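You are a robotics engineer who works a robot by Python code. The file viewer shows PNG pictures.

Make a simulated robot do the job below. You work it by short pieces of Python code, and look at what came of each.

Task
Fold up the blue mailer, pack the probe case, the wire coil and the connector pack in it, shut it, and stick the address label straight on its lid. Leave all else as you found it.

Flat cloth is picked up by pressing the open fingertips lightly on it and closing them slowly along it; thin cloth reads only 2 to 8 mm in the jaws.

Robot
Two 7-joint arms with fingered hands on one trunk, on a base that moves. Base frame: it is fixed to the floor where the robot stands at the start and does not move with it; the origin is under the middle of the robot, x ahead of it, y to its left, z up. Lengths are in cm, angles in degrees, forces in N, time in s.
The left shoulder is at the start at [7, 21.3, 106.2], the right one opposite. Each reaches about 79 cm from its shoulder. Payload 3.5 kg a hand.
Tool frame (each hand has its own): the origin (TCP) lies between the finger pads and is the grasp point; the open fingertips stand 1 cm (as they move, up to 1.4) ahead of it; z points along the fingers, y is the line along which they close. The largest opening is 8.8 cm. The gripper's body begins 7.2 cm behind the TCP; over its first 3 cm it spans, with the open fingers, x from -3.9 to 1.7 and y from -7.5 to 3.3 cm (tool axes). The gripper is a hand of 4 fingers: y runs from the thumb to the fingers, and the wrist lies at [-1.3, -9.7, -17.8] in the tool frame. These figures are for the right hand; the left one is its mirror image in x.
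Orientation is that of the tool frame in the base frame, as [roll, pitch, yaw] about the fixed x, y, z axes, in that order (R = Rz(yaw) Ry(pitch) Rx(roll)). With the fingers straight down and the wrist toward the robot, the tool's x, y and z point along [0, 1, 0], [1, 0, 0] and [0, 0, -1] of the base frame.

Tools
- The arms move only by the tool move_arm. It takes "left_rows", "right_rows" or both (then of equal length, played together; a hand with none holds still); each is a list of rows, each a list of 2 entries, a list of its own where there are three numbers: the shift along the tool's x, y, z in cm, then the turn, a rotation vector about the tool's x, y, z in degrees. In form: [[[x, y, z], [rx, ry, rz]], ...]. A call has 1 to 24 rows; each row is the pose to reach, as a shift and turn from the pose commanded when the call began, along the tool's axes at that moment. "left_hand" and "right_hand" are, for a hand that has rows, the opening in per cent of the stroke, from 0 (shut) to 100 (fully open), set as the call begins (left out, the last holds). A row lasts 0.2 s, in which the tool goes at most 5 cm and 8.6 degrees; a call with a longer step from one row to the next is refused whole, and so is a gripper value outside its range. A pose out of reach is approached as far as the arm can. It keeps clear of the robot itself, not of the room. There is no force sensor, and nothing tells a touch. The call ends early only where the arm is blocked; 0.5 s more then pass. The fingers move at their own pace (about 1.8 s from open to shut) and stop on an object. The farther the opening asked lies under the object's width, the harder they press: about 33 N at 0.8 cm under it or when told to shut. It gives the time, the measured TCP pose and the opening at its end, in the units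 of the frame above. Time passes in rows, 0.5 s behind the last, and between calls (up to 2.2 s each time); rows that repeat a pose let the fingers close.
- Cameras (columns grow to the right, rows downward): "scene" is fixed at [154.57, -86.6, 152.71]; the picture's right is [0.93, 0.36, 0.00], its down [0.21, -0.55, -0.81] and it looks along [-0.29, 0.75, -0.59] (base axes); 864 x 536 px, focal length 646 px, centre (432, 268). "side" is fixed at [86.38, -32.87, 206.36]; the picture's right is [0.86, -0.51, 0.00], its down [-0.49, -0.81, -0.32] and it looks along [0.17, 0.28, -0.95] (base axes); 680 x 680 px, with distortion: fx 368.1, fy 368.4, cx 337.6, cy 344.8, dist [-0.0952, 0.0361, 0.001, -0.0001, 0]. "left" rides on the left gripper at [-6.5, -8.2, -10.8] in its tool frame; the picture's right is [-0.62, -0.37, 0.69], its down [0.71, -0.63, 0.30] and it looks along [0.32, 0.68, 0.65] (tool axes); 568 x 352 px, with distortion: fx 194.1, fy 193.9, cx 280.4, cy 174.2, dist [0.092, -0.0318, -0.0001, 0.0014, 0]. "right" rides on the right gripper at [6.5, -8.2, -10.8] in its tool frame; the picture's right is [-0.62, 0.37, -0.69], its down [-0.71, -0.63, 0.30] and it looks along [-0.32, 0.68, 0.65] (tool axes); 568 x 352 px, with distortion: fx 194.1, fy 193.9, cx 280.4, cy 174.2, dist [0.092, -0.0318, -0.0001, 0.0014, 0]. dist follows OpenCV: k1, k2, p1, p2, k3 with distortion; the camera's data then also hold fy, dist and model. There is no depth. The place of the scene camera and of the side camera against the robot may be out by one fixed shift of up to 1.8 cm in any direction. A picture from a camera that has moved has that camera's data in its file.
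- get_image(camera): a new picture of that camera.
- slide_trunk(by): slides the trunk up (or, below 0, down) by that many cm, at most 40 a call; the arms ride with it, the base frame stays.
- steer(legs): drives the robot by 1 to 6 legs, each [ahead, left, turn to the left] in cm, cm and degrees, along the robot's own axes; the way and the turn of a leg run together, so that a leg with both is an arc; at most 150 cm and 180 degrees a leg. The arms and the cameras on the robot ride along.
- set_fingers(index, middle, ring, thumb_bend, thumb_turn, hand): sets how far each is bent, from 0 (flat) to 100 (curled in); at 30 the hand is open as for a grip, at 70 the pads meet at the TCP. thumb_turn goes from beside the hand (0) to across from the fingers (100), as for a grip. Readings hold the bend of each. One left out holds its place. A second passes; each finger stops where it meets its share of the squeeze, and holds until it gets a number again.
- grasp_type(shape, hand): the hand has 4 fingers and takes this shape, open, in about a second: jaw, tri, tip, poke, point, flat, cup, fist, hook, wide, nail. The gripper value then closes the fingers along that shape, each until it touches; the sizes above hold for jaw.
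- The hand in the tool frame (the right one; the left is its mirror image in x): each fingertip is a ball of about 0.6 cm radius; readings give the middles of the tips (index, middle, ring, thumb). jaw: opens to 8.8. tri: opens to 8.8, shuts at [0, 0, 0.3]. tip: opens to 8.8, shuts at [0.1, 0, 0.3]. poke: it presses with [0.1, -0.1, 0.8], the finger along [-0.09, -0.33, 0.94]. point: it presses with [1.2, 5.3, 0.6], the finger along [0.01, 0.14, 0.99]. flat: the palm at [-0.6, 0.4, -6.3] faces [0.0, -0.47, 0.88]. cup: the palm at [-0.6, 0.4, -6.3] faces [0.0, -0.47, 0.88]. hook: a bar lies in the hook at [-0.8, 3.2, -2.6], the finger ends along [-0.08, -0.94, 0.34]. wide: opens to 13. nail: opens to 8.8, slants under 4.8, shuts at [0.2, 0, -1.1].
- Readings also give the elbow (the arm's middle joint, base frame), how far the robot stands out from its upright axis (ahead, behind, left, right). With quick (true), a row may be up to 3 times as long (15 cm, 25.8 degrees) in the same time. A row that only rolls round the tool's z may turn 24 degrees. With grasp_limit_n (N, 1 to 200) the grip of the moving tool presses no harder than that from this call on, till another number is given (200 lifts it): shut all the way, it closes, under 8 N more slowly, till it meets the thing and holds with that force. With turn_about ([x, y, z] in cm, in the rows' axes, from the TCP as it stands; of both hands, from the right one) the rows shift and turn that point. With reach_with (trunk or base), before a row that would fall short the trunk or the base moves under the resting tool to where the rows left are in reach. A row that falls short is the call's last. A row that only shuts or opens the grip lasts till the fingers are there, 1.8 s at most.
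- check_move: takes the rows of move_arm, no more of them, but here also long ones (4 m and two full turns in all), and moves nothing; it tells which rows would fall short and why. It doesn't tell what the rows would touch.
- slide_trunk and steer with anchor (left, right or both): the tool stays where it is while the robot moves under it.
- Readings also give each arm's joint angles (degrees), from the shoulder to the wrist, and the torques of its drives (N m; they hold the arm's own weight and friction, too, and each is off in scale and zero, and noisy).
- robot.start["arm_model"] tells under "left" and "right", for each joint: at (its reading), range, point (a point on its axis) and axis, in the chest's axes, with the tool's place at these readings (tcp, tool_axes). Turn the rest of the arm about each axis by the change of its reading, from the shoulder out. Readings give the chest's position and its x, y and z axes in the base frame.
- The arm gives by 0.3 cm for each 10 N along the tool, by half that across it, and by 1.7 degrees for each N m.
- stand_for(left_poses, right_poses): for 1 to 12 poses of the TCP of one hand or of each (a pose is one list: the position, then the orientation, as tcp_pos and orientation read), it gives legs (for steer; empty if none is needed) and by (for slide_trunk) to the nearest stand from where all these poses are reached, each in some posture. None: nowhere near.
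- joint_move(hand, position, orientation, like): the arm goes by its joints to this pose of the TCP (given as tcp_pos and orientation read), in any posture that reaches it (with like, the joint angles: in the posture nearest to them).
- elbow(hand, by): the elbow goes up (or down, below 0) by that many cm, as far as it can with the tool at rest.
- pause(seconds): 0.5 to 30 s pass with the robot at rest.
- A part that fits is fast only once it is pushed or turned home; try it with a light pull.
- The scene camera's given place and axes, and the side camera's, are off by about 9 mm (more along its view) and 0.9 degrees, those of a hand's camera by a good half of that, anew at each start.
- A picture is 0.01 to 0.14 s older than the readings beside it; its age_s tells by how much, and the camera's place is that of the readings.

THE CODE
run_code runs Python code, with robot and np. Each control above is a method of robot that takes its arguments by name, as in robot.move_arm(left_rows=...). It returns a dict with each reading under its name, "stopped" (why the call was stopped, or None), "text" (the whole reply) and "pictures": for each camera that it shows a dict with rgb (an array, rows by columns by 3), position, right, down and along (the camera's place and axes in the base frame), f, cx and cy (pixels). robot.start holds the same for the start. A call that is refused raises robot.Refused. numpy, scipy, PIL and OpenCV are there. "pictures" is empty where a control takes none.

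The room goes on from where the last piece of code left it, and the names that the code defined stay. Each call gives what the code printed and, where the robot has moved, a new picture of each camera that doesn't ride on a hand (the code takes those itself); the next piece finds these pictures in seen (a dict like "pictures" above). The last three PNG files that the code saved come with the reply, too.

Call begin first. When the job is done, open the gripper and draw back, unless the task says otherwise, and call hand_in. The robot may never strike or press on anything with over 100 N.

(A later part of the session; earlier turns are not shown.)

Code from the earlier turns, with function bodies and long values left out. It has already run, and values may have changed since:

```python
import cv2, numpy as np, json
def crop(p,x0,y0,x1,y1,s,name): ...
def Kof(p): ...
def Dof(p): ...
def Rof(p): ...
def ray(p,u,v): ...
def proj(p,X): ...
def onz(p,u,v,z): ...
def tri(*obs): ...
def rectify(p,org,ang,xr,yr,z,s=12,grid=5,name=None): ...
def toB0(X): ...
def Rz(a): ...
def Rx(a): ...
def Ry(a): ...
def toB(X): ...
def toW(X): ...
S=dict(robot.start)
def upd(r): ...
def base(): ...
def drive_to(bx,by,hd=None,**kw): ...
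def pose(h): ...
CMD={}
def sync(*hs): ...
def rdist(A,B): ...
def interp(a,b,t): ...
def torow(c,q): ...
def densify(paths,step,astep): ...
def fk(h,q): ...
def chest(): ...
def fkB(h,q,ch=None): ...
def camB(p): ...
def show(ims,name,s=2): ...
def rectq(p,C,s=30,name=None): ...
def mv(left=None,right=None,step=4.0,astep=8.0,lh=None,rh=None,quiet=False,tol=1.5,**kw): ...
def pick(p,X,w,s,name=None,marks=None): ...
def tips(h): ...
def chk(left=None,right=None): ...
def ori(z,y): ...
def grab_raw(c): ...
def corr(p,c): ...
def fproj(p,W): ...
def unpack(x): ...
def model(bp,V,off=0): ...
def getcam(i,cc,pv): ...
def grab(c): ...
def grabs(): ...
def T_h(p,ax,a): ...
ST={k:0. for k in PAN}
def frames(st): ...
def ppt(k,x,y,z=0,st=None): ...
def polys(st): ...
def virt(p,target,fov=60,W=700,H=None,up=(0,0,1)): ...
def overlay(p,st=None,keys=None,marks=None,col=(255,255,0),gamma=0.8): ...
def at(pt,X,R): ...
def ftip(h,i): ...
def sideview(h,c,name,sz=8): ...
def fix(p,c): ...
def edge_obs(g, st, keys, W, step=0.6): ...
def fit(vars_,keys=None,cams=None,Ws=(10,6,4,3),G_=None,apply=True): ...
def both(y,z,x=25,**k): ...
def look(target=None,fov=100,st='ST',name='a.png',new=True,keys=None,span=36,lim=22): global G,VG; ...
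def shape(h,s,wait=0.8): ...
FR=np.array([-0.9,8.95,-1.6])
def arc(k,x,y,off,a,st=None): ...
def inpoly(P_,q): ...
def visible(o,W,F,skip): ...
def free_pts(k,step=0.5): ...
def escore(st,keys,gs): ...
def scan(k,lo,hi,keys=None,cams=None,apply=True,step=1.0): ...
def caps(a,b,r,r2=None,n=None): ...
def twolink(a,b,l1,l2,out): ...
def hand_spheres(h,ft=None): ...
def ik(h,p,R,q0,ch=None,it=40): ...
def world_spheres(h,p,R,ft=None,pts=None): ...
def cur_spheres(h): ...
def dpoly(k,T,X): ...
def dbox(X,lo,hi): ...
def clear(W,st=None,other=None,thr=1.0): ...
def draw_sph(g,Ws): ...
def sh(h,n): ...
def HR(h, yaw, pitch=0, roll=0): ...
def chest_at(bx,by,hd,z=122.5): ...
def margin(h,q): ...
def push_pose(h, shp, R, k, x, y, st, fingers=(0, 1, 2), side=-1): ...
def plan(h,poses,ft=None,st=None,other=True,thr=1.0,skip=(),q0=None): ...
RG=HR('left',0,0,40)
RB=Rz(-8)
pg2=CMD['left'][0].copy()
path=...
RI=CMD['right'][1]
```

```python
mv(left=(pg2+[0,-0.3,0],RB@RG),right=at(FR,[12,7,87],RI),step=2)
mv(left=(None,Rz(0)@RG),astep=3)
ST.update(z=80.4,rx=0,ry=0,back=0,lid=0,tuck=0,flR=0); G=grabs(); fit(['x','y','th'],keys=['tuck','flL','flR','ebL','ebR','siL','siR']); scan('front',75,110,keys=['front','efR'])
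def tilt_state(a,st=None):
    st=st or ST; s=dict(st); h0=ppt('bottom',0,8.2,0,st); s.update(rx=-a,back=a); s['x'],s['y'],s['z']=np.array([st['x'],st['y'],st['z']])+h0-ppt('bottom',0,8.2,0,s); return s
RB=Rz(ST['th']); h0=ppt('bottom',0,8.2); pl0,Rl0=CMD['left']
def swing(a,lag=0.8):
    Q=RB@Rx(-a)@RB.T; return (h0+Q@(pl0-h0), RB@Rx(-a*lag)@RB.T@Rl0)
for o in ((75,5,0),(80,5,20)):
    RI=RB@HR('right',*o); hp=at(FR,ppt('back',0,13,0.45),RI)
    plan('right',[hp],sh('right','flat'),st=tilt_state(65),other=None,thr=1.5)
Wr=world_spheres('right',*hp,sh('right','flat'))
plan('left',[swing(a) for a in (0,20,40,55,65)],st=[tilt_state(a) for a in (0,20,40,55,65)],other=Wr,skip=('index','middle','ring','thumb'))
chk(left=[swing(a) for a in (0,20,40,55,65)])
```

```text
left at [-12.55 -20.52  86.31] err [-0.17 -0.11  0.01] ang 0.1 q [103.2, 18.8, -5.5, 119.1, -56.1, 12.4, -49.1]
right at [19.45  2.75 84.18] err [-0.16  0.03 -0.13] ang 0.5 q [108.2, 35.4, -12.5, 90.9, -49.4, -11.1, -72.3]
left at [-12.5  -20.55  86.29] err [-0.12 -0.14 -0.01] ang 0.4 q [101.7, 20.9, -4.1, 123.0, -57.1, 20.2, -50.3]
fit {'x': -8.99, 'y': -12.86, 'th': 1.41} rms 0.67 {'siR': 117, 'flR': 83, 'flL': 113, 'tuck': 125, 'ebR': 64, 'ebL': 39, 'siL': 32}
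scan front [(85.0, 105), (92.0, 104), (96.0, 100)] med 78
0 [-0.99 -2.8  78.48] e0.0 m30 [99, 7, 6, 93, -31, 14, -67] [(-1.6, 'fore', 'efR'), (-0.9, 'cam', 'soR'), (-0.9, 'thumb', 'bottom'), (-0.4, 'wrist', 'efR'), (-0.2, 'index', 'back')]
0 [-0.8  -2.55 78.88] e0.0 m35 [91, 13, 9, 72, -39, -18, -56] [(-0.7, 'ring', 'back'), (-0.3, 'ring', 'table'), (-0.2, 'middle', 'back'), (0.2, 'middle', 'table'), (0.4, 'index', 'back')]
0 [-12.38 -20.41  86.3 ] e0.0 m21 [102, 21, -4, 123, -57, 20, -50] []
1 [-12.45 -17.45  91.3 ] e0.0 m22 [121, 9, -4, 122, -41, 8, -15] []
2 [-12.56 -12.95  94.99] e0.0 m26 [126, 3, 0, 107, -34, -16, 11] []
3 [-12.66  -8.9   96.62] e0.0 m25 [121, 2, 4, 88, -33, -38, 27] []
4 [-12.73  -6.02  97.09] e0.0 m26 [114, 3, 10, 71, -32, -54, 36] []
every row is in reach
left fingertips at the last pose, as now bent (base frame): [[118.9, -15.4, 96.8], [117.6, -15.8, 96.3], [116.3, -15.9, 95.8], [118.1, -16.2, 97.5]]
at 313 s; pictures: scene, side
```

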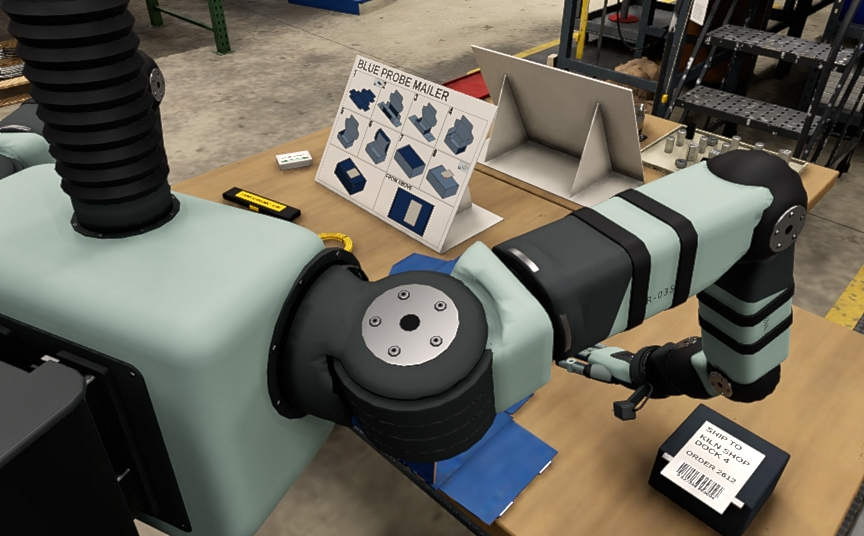

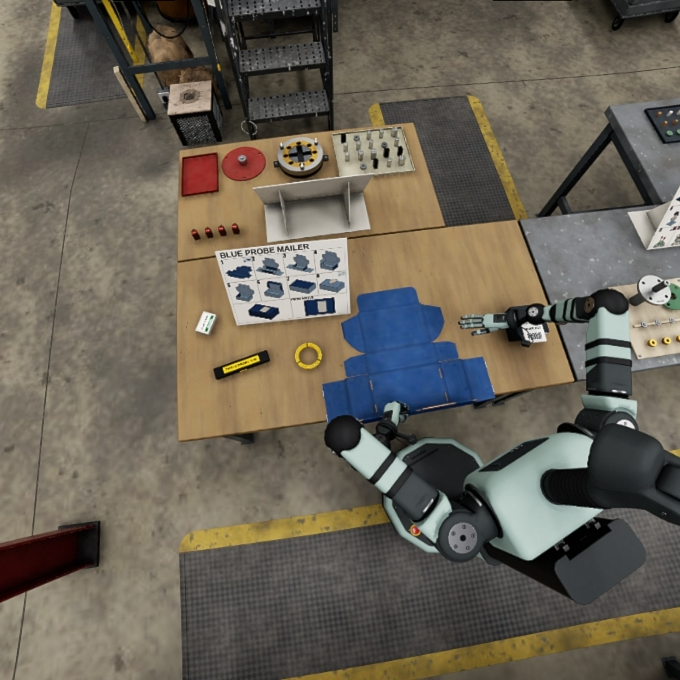

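```python
ST['front']=89
for o in ((85,5,12),(92,8,12),(95,8,20),(100,10,15)):
    RI=RB@HR('right',*o); hp=at(FR,ppt('back',0,13.3,0.45),RI); print(o)
    plan('right',[hp,hp,hp],sh('right','flat'),st=[tilt_state(a) for a in (65,78,90)],other=None,thr=1.5,skip=('middle','ring','index'))
plan('left',[swing(a) for a in (40,65,78,90)],st=[tilt_state(a) for a in (40,65,78,90)],other=world_spheres('right',*hp,sh('right','flat')),skip=('index','middle','ring','thumb'))
```

```text
(85, 5, 12)
0 [-0.61 -1.32 78.7 ] e0.0 m33 [93, 10, 6, 73, -38, -15, -62] [(0.4, 'cam', 'soR'), (1.1, 'thumb', 'bottom')]
1 [-0.61 -1.32 78.7 ] e0.0 m33 [93, 10, 6, 73, -38, -15, -62] [(-1.9, 'cam', 'soR'), (0.4, 'thumb', 'bottom'), (0.7, 'cam', 'sbR'), (0.8, 'fore', 'efR'), (1.3, 'wrist', 'efR')]
2 [-0.61 -1.32 78.7 ] e0.0 m33 [93, 10, 6, 73, -38, -15, -62] [(-1.6, 'wrist', 'efR'), (-1.5, 'fore', 'efR'), (-0.7, 'cam', 'soR'), (-0.3, 'thumb', 'bottom'), (1.4, 'cam', 'sbR')]
(92, 8, 12)
0 [-0.59 -0.26 78.24] e0.0 m34 [87, 12, 9, 62, -42, -25, -64] []
1 [-0.59 -0.26 78.24] e0.0 m34 [87, 12, 9, 62, -42, -25, -64] [(0.2, 'cam', 'soR'), (0.6, 'cam', 'sbR'), (1.1, 'cam', 'siR'), (1.1, 'thumb', 'bottom')]
2 [-0.59 -0.26 78.24] e0.0 m34 [87, 12, 9, 62, -42, -25, -64] [(-1.7, 'cam', 'soR'), (-0.4, 'cam', 'sbR'), (0.2, 'fore', 'efR'), (0.3, 'cam', 'siR'), (0.5, 'thumb', 'bottom')]
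(95, 8, 20)
0 [-0.52  0.03 78.42] e0.0 m36 [78, 13, 17, 43, -45, -45, -56] []
1 [-0.52  0.03 78.42] e0.0 m36 [78, 13, 17, 43, -45, -45, -56] []
2 [-0.52  0.03 78.42] e0.0 m36 [78, 13, 17, 43, -45, -45, -56] [(0.9, 'cam', 'soR'), (1.2, 'cam', 'sbR'), (1.4, 'thumb', 'bottom')]
(100, 10, 15)
0 [-0.64  0.88 78.  ] e0.0 m35 [75, 13, 19, 38, -46, -47, -61] []
1 [-0.64  0.88 78.  ] e0.0 m35 [75, 13, 19, 38, -46, -47, -61] []
2 [-0.64  0.88 78.  ] e0.0 m35 [75, 13, 19, 38, -46, -47, -61] []
0 [-12.56 -12.95  94.99] e0.0 m26 [126, 3, 0, 107, -34, -16, 11] []
1 [-12.73  -6.02  97.09] e0.0 m26 [114, 3, 10, 71, -32, -54, 36] []
2 [-12.83  -2.23  96.95] e0.0 m24 [96, 2, 24, 37, -26, -82, 43] []
3 [-12.91   1.15  96.07] e3.7 m2 [82, -9, 29, 4, 0, -104, 27] []
at 313 s; pictures: none, as the robot has not moved
```

```python
RI=RB@HR('right',100,10,12); hpt=ppt('back',0,13.0,0)
mv(right=[at(FR,hpt+[6,0,9],RB@HR('right',85,8,12)),at(FR,hpt+[0,0,2.5],RI)])
mv(right=at(FR,hpt+[0,0,-0.55],RI),step=.8); print(tips('right'))
mv(left=[swing(a) for a in range(3,46,3)])
STflat=dict(ST); look([-5,-5,86],st=tilt_state(45))
```

```text
right at [-0.99  0.79 79.87] err [-0.33  0.14 -0.12] ang 0.6 q [84.5, 14.0, 15.4, 53.1, -42.6, -39.2, -67.4]
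right at [-1.15  0.86 77.3 ] err [-0.49  0.22  0.36] ang 2.2 q [76.1, 16.0, 27.7, 45.1, -33.7, -46.2, -76.4]
[[-8.34 -1.16 81.18]
 [-9.62  0.16 80.73]
 [-9.48  2.21 80.75]
 [-4.17 -2.32 82.75]]
left at [-12.71 -11.99  95.73] err [-0.12 -0.33  0.08] ang 0.5 q [126.0, 3.9, 2.4, 102.3, -31.0, -23.4, 15.7]
at 320 s; pictures: scene, side, a.png
```

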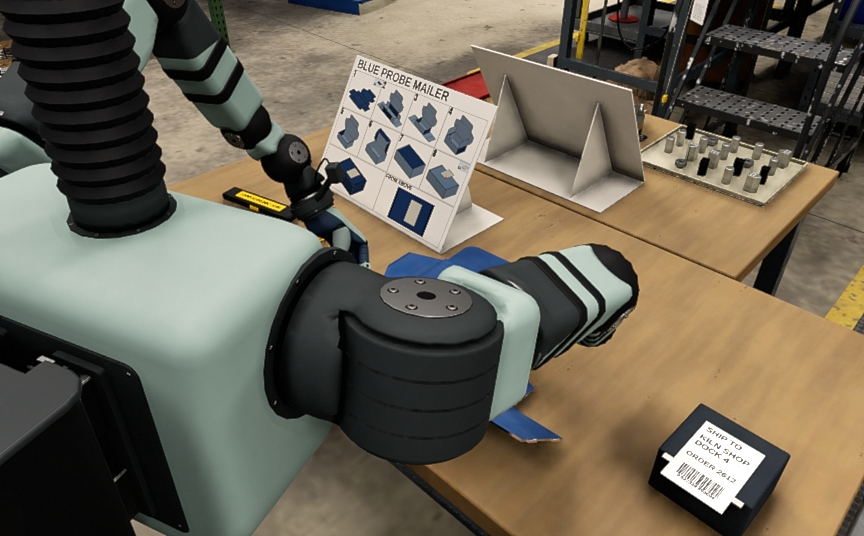

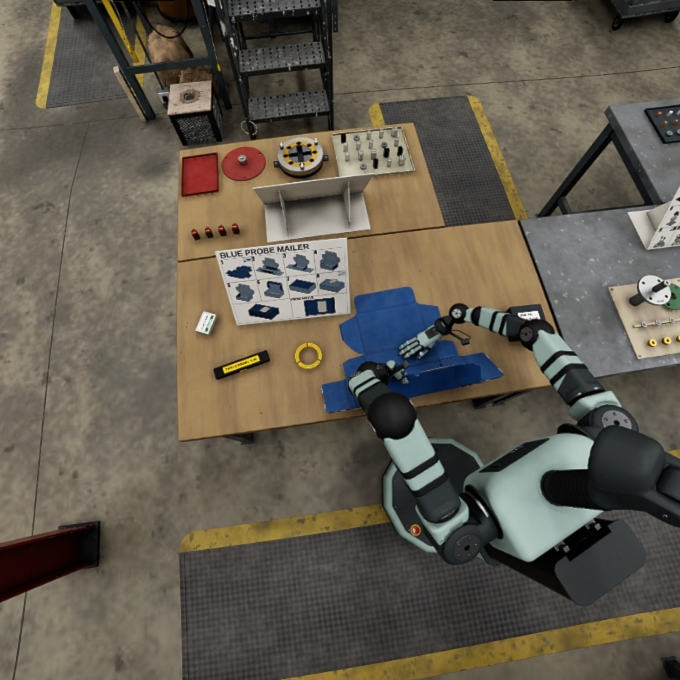

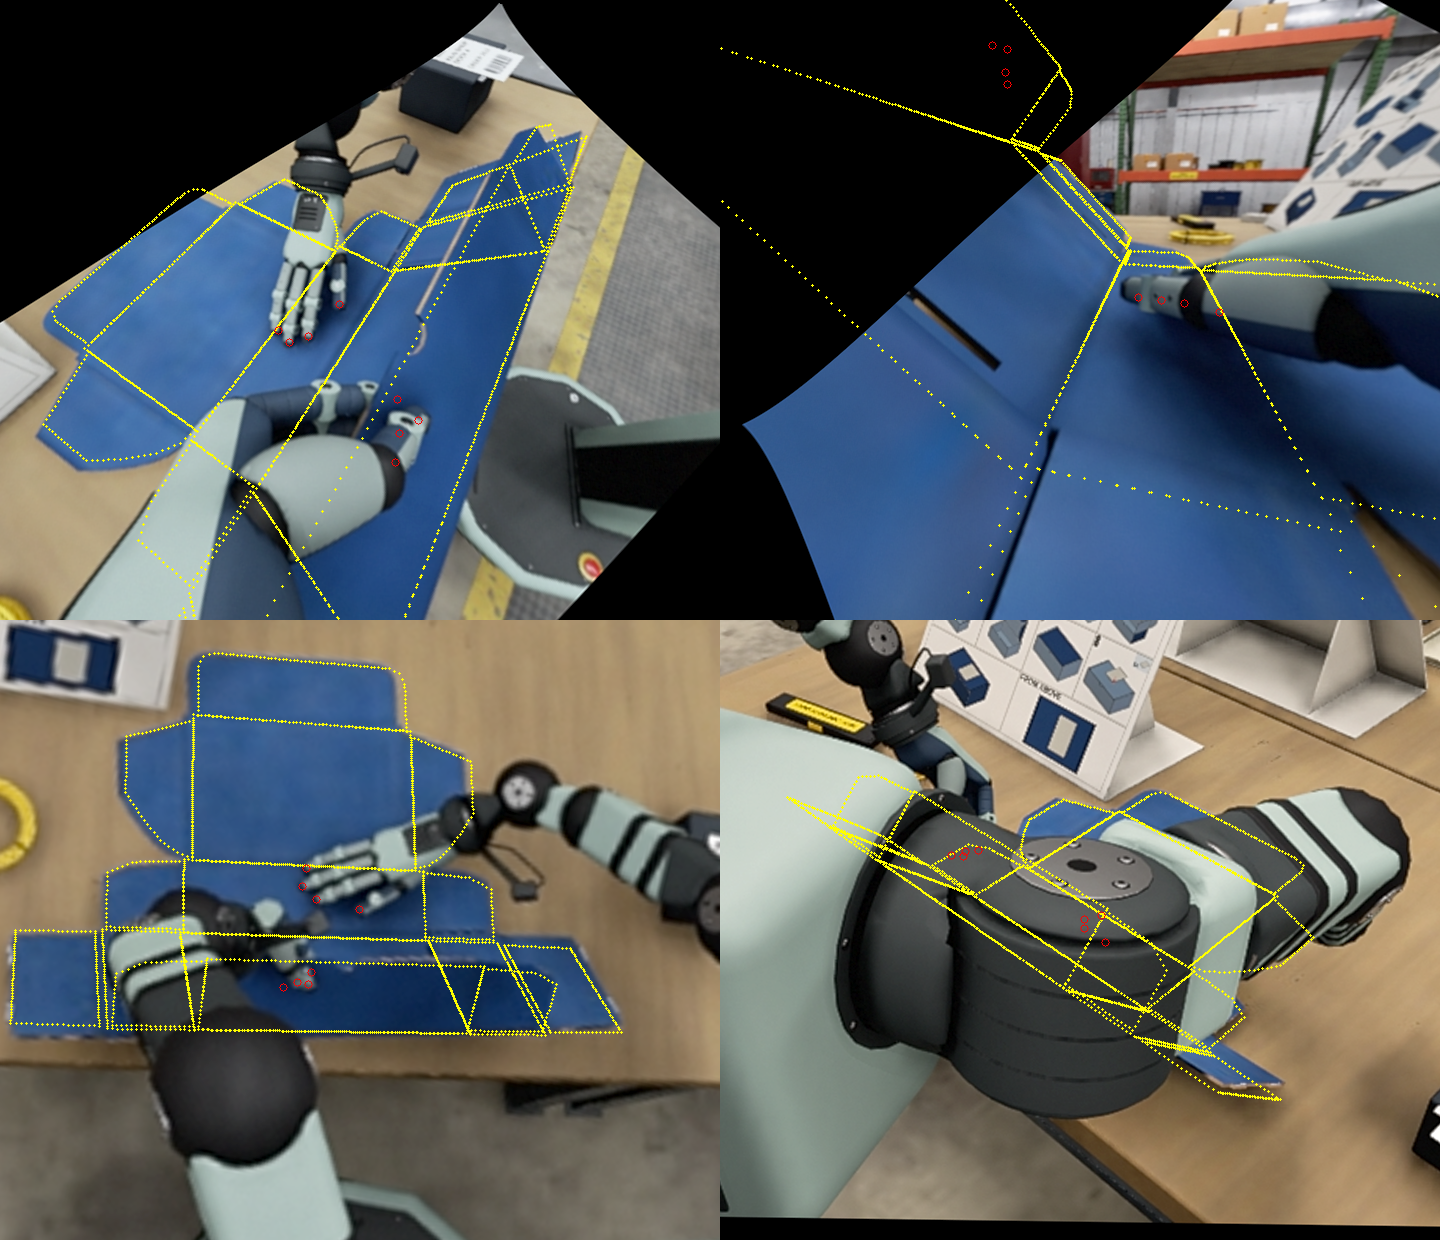

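```python
mv(left=[swing(a,0.85) for a in list(range(48,78,3))+[77,77]])
ST.update(tilt_state(72,STflat)); G=grabs(); fit(['x','y','z','th','rx','back'],keys=['tuck','flL','flR','siL','siR','soL','soR','ebL','ebR'],Ws=(14,10,6,4)); scan('front',70,120,keys=['front','efR'])
look([-5,-3,88],new=False)
mv(left=[swing(a,0.85) for a in range(72,41,-4)])
look([-5,-3,88],st=tilt_state(44,STflat),name='b.png')
```

```text
left at [-13.02  -3.7   97.31] err [-0.2  -1.18  0.32] ang 1.9 q [101.8, 3.5, 25.0, 48.7, -13.4, -77.9, 31.9]
fit {'x': -9.21, 'y': -6.81, 'z': 88.33, 'th': 3.73, 'rx': -72.05, 'back': 71.86} rms 0.87 {'siR': 31, 'flR': 25, 'flL': 56, 'soR': 15, 'ebR': 14, 'siL': 41, 'soL': 5, 'ebL': 30, 'tuck': 70}
scan front [(96.0, 132), (79.0, 90), (75.0, 90)] med 86
left at [-12.53 -13.01  95.19] err [ 0.06 -1.1  -0.34] ang 3.0 q [126.8, 1.8, -1.4, 105.9, -35.7, -19.0, 14.4]
at 325 s; pictures: scene, side, a.png, b.png
```

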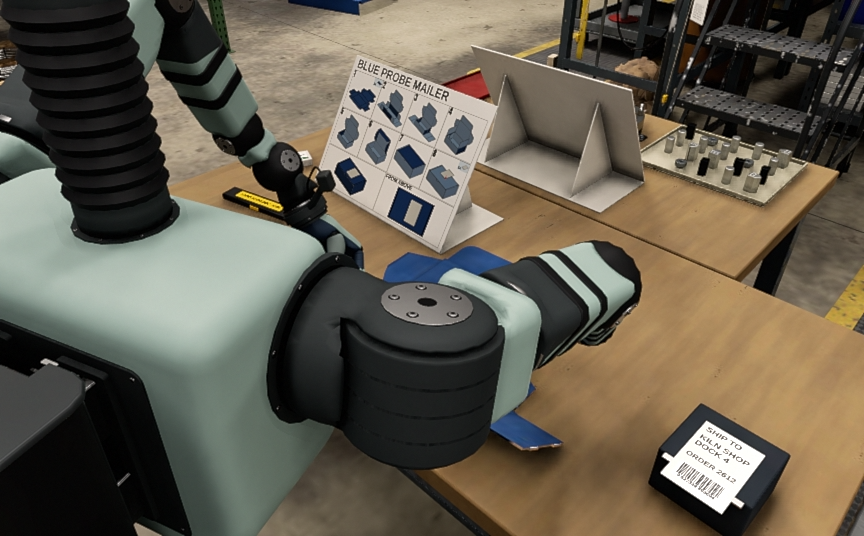

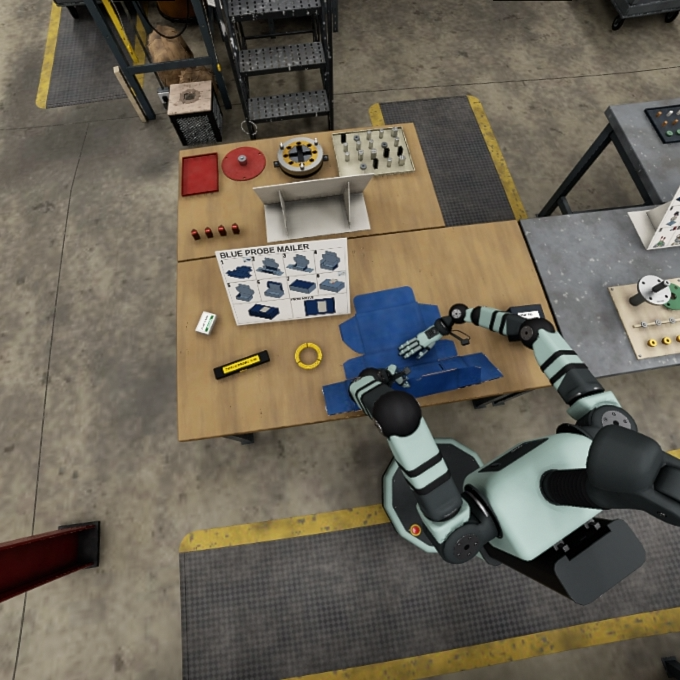

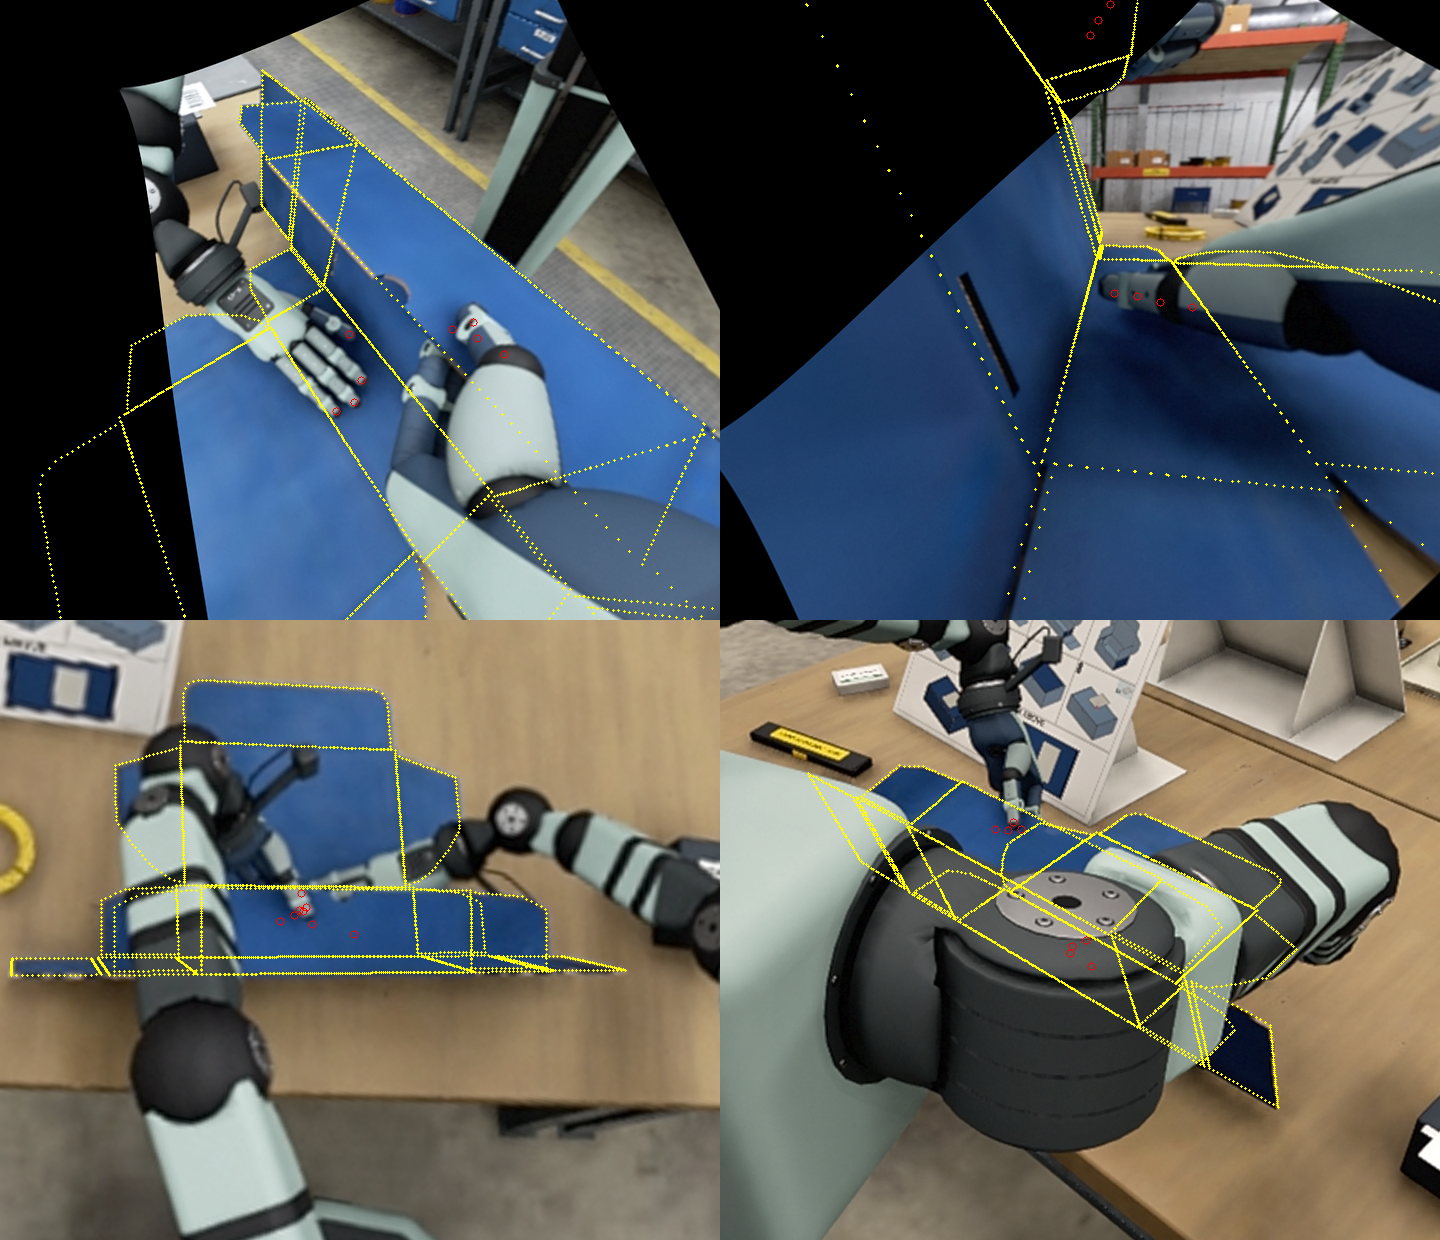

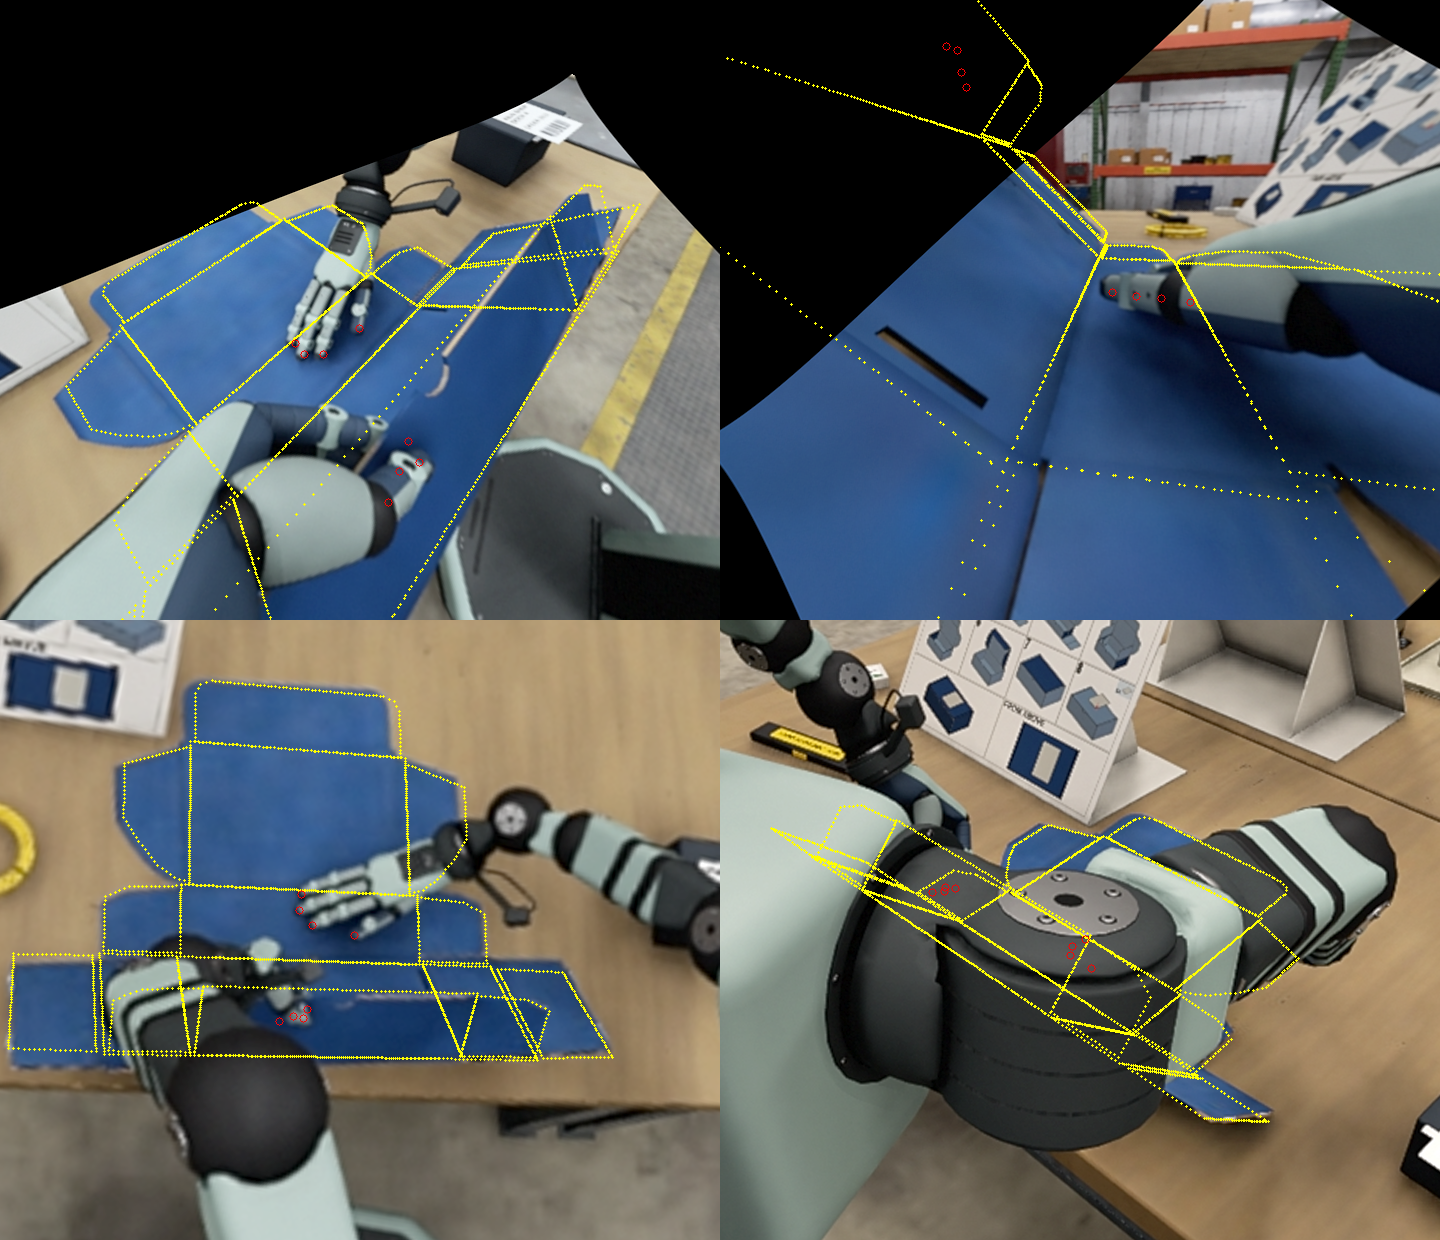

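```python
print({k:v for k,v in S.items() if k not in robot.start}); print(S['text'][:300])
sync('left')
mv(right=[at(FR,hpt+[3,0,3],RI),at(FR,hpt+[24,-2,14],RB@HR('right',70,5,5))],step=3)
mv(left=[swing(a,0.9) for a in list(range(39,0,-3))+[0]])
ST.update(STflat); ST.update(back=38,th=3); G=grabs(); fit(['x','y','th'],keys=['siL','siR']); scan('back',15,70,keys=['tuck','flL','flR','ebL','ebR']); fit(['x','y','th','back','lid'],keys=['siL','siR','tuck','flL','flR','ebL','ebR']);scan('front',70,120,keys=['front','efR'])
look([-5,-3,86],new=False)
```

```text
{"right joints allow a turn about the tool's z of": [0.0, 0.0], 'left hand out of reach, approached as far as the arm can': 'row 10 (row 10: the arm is stretched; short by 0.5 cm and 1.0 degrees)', "left joints allow a turn about the tool's z of": [70.0, -120.0]}
clock: 325.1
left_tcp_pos: [115.88, -22.04, 95.19]
left_orientation: [-137.6, 33.0, -176.7]
left_gripper_width: 0.03
left_shape: jaw
left_bend: [71.0, 71.0, 71.0, 70.0, 100.0]
left_fingertips: [[-0.52, 0.37, 0.35], [0.92, 0.31, 0.28], [2.3, 0.23, -0.01], [-0.1, -0.61, 0.23]]
left_joint angles: [126.
right at [22.31 -5.71 92.11] err [-0.38 -0.07 -0.  ] ang 0.2 q [131.8, 29.3, -34.7, 121.2, -52.4, -9.4, -87.9]
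left at [-12.46 -20.14  86.14] err [-0.08  0.27 -0.16] ang 0.5 q [102.5, 17.6, -6.6, 123.4, -60.3, 21.5, -49.0]
fit {'x': -9.33, 'y': -12.66, 'th': 4.19} rms 0.50 {'siR': 161, 'siL': 60}
scan back [(33.0, 543), (67.0, 56)] med 173
fit {'x': -9.37, 'y': -12.65, 'th': 4.17, 'back': 33.03, 'lid': -0.34} rms 0.52 {'siR': 151, 'flR': 58, 'ebL': 53, 'tuck': 90, 'flL': 78, 'ebR': 56, 'siL': 60}
scan front [(98.0, 151), (95.0, 150), (86.0, 137)] med 86
at 332 s; pictures: scene, side, a.png
```

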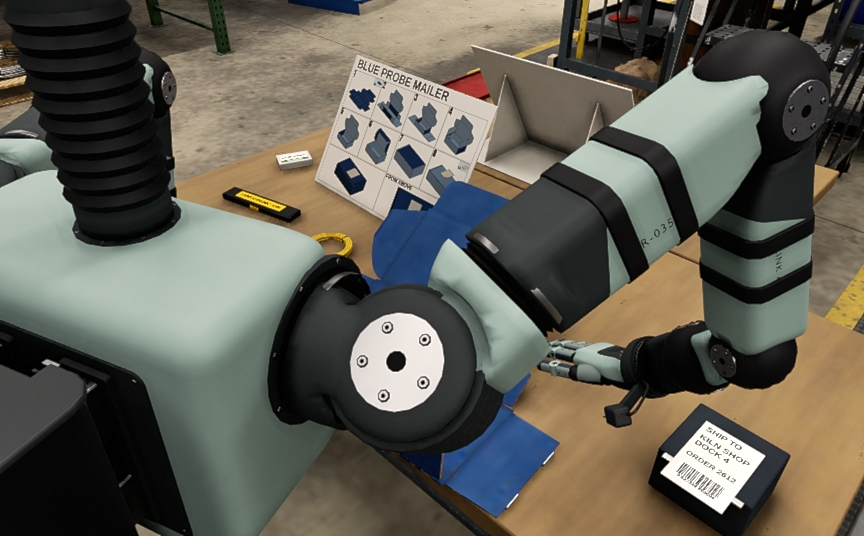

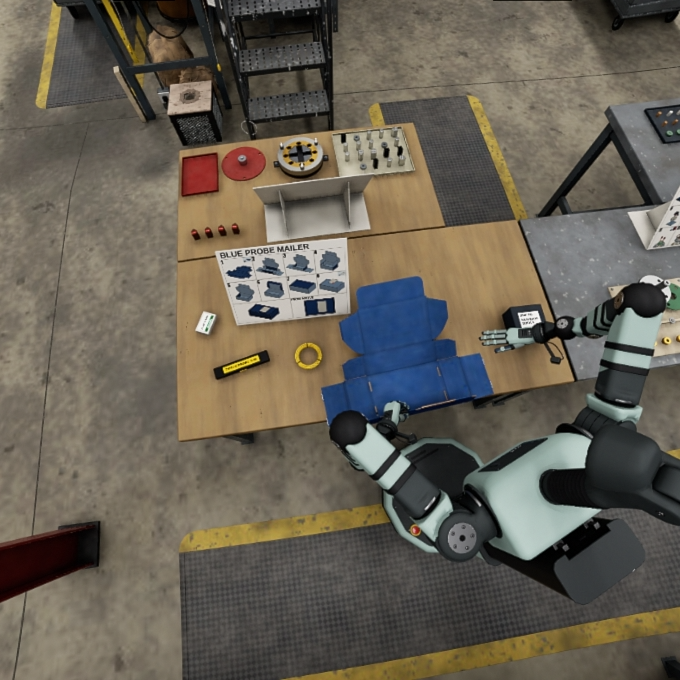

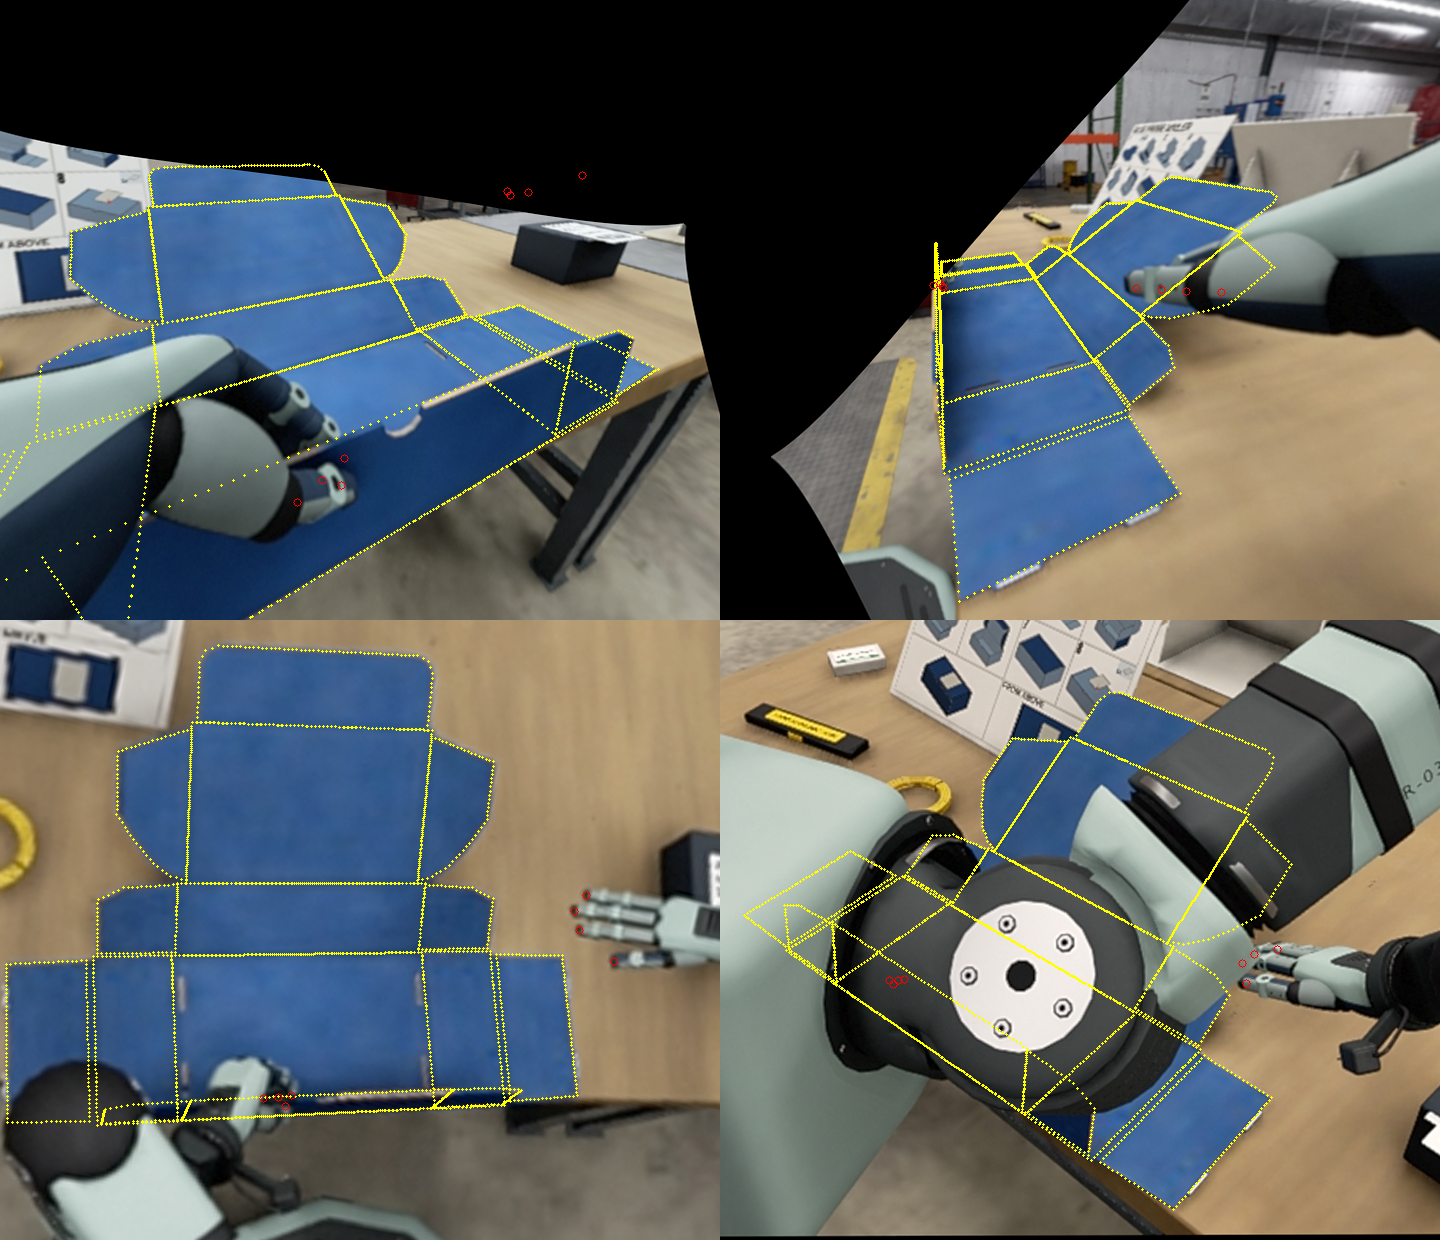

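```python
def mv(left=None,right=None,step=4.0,astep=8.0,lh=None,rh=None,quiet=False,tol=1.6,**kw):
    paths={}
    for h,p in (('left',left),('right',right)):
        if p is not None: paths[h]=[p] if isinstance(p,tuple) else p
    D=densify(paths,step,astep); n=len(next(iter(D.values())))
    for i in range(0,n,24):
        a=dict(kw)
        for h in D: a[h+'_rows']=[torow(CMD[h],q) for q in D[h][i:i+24]]
        if i==0:
            if lh is not None:a['left_hand']=lh
            if rh is not None:a['right_hand']=rh
        r=upd(robot.move_arm(**a))
        for h in D: CMD[h]=D[h][min(i+24,n)-1]
        ex={k:v for k,v in r.items() if k not in robot.start and 'joints allow' not in k}
        if ex: print('NOTE',ex)
        bad=r.get('stopped') or any('reach' in k for k in ex) or any(np.linalg.norm(pose(h)[0]-CMD[h][0])>tol or rdist(pose(h)[1],CMD[h][1])>6 for h in D)
        if bad:
            for h in D: print(h,'at',pose(h)[0],'err',pose(h)[0]-CMD[h][0],rdist(pose(h)[1],CMD[h][1]),S[h+'_joint angles']); 
            sync(*D); raise RuntimeError('short/stopped')
    if not quiet:
        for h in D: print(h,'at',pose(h)[0],'err',pose(h)[0]-CMD[h][0],'ang %.1f'%rdist(pose(h)[1],CMD[h][1]),'q',S[h+'_joint angles'])
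    return r
ST['front']=92; gl=np.linalg.inv(frames(ST)['bottom'])@np.r_[CMD['left'][0],1]
st2=dict(ST); st2.update(x=-6.5,y=-13,th=-15); pg2=(frames(st2)['bottom']@gl)[:3]
mv(left=(pg2+[0,0,0.15],Rz(-22)@RG),step=0.6,astep=2)
ST.update(st2); G=grabs(); fit(['x','y','th','back'],keys=['siL','siR','tuck','flL','flR','ebL','ebR'],Ws=(16,12,8,5,3)); look([-5,-3,86],new=False)
```

```text
left at [-11.95 -19.22  86.33] err [-0.06  0.13 -0.12] ang 0.6 q [105.6, 10.6, -8.2, 110.8, -57.4, 0.5, -44.2]
fit {'x': -8.22, 'y': -11.65, 'th': -1.3, 'back': 32.45} rms 0.47 {'siR': 140, 'flR': 57, 'flL': 77, 'tuck': 95, 'ebR': 58, 'siL': 73, 'ebL': 48}
at 335 s; pictures: scene, side, a.png
```

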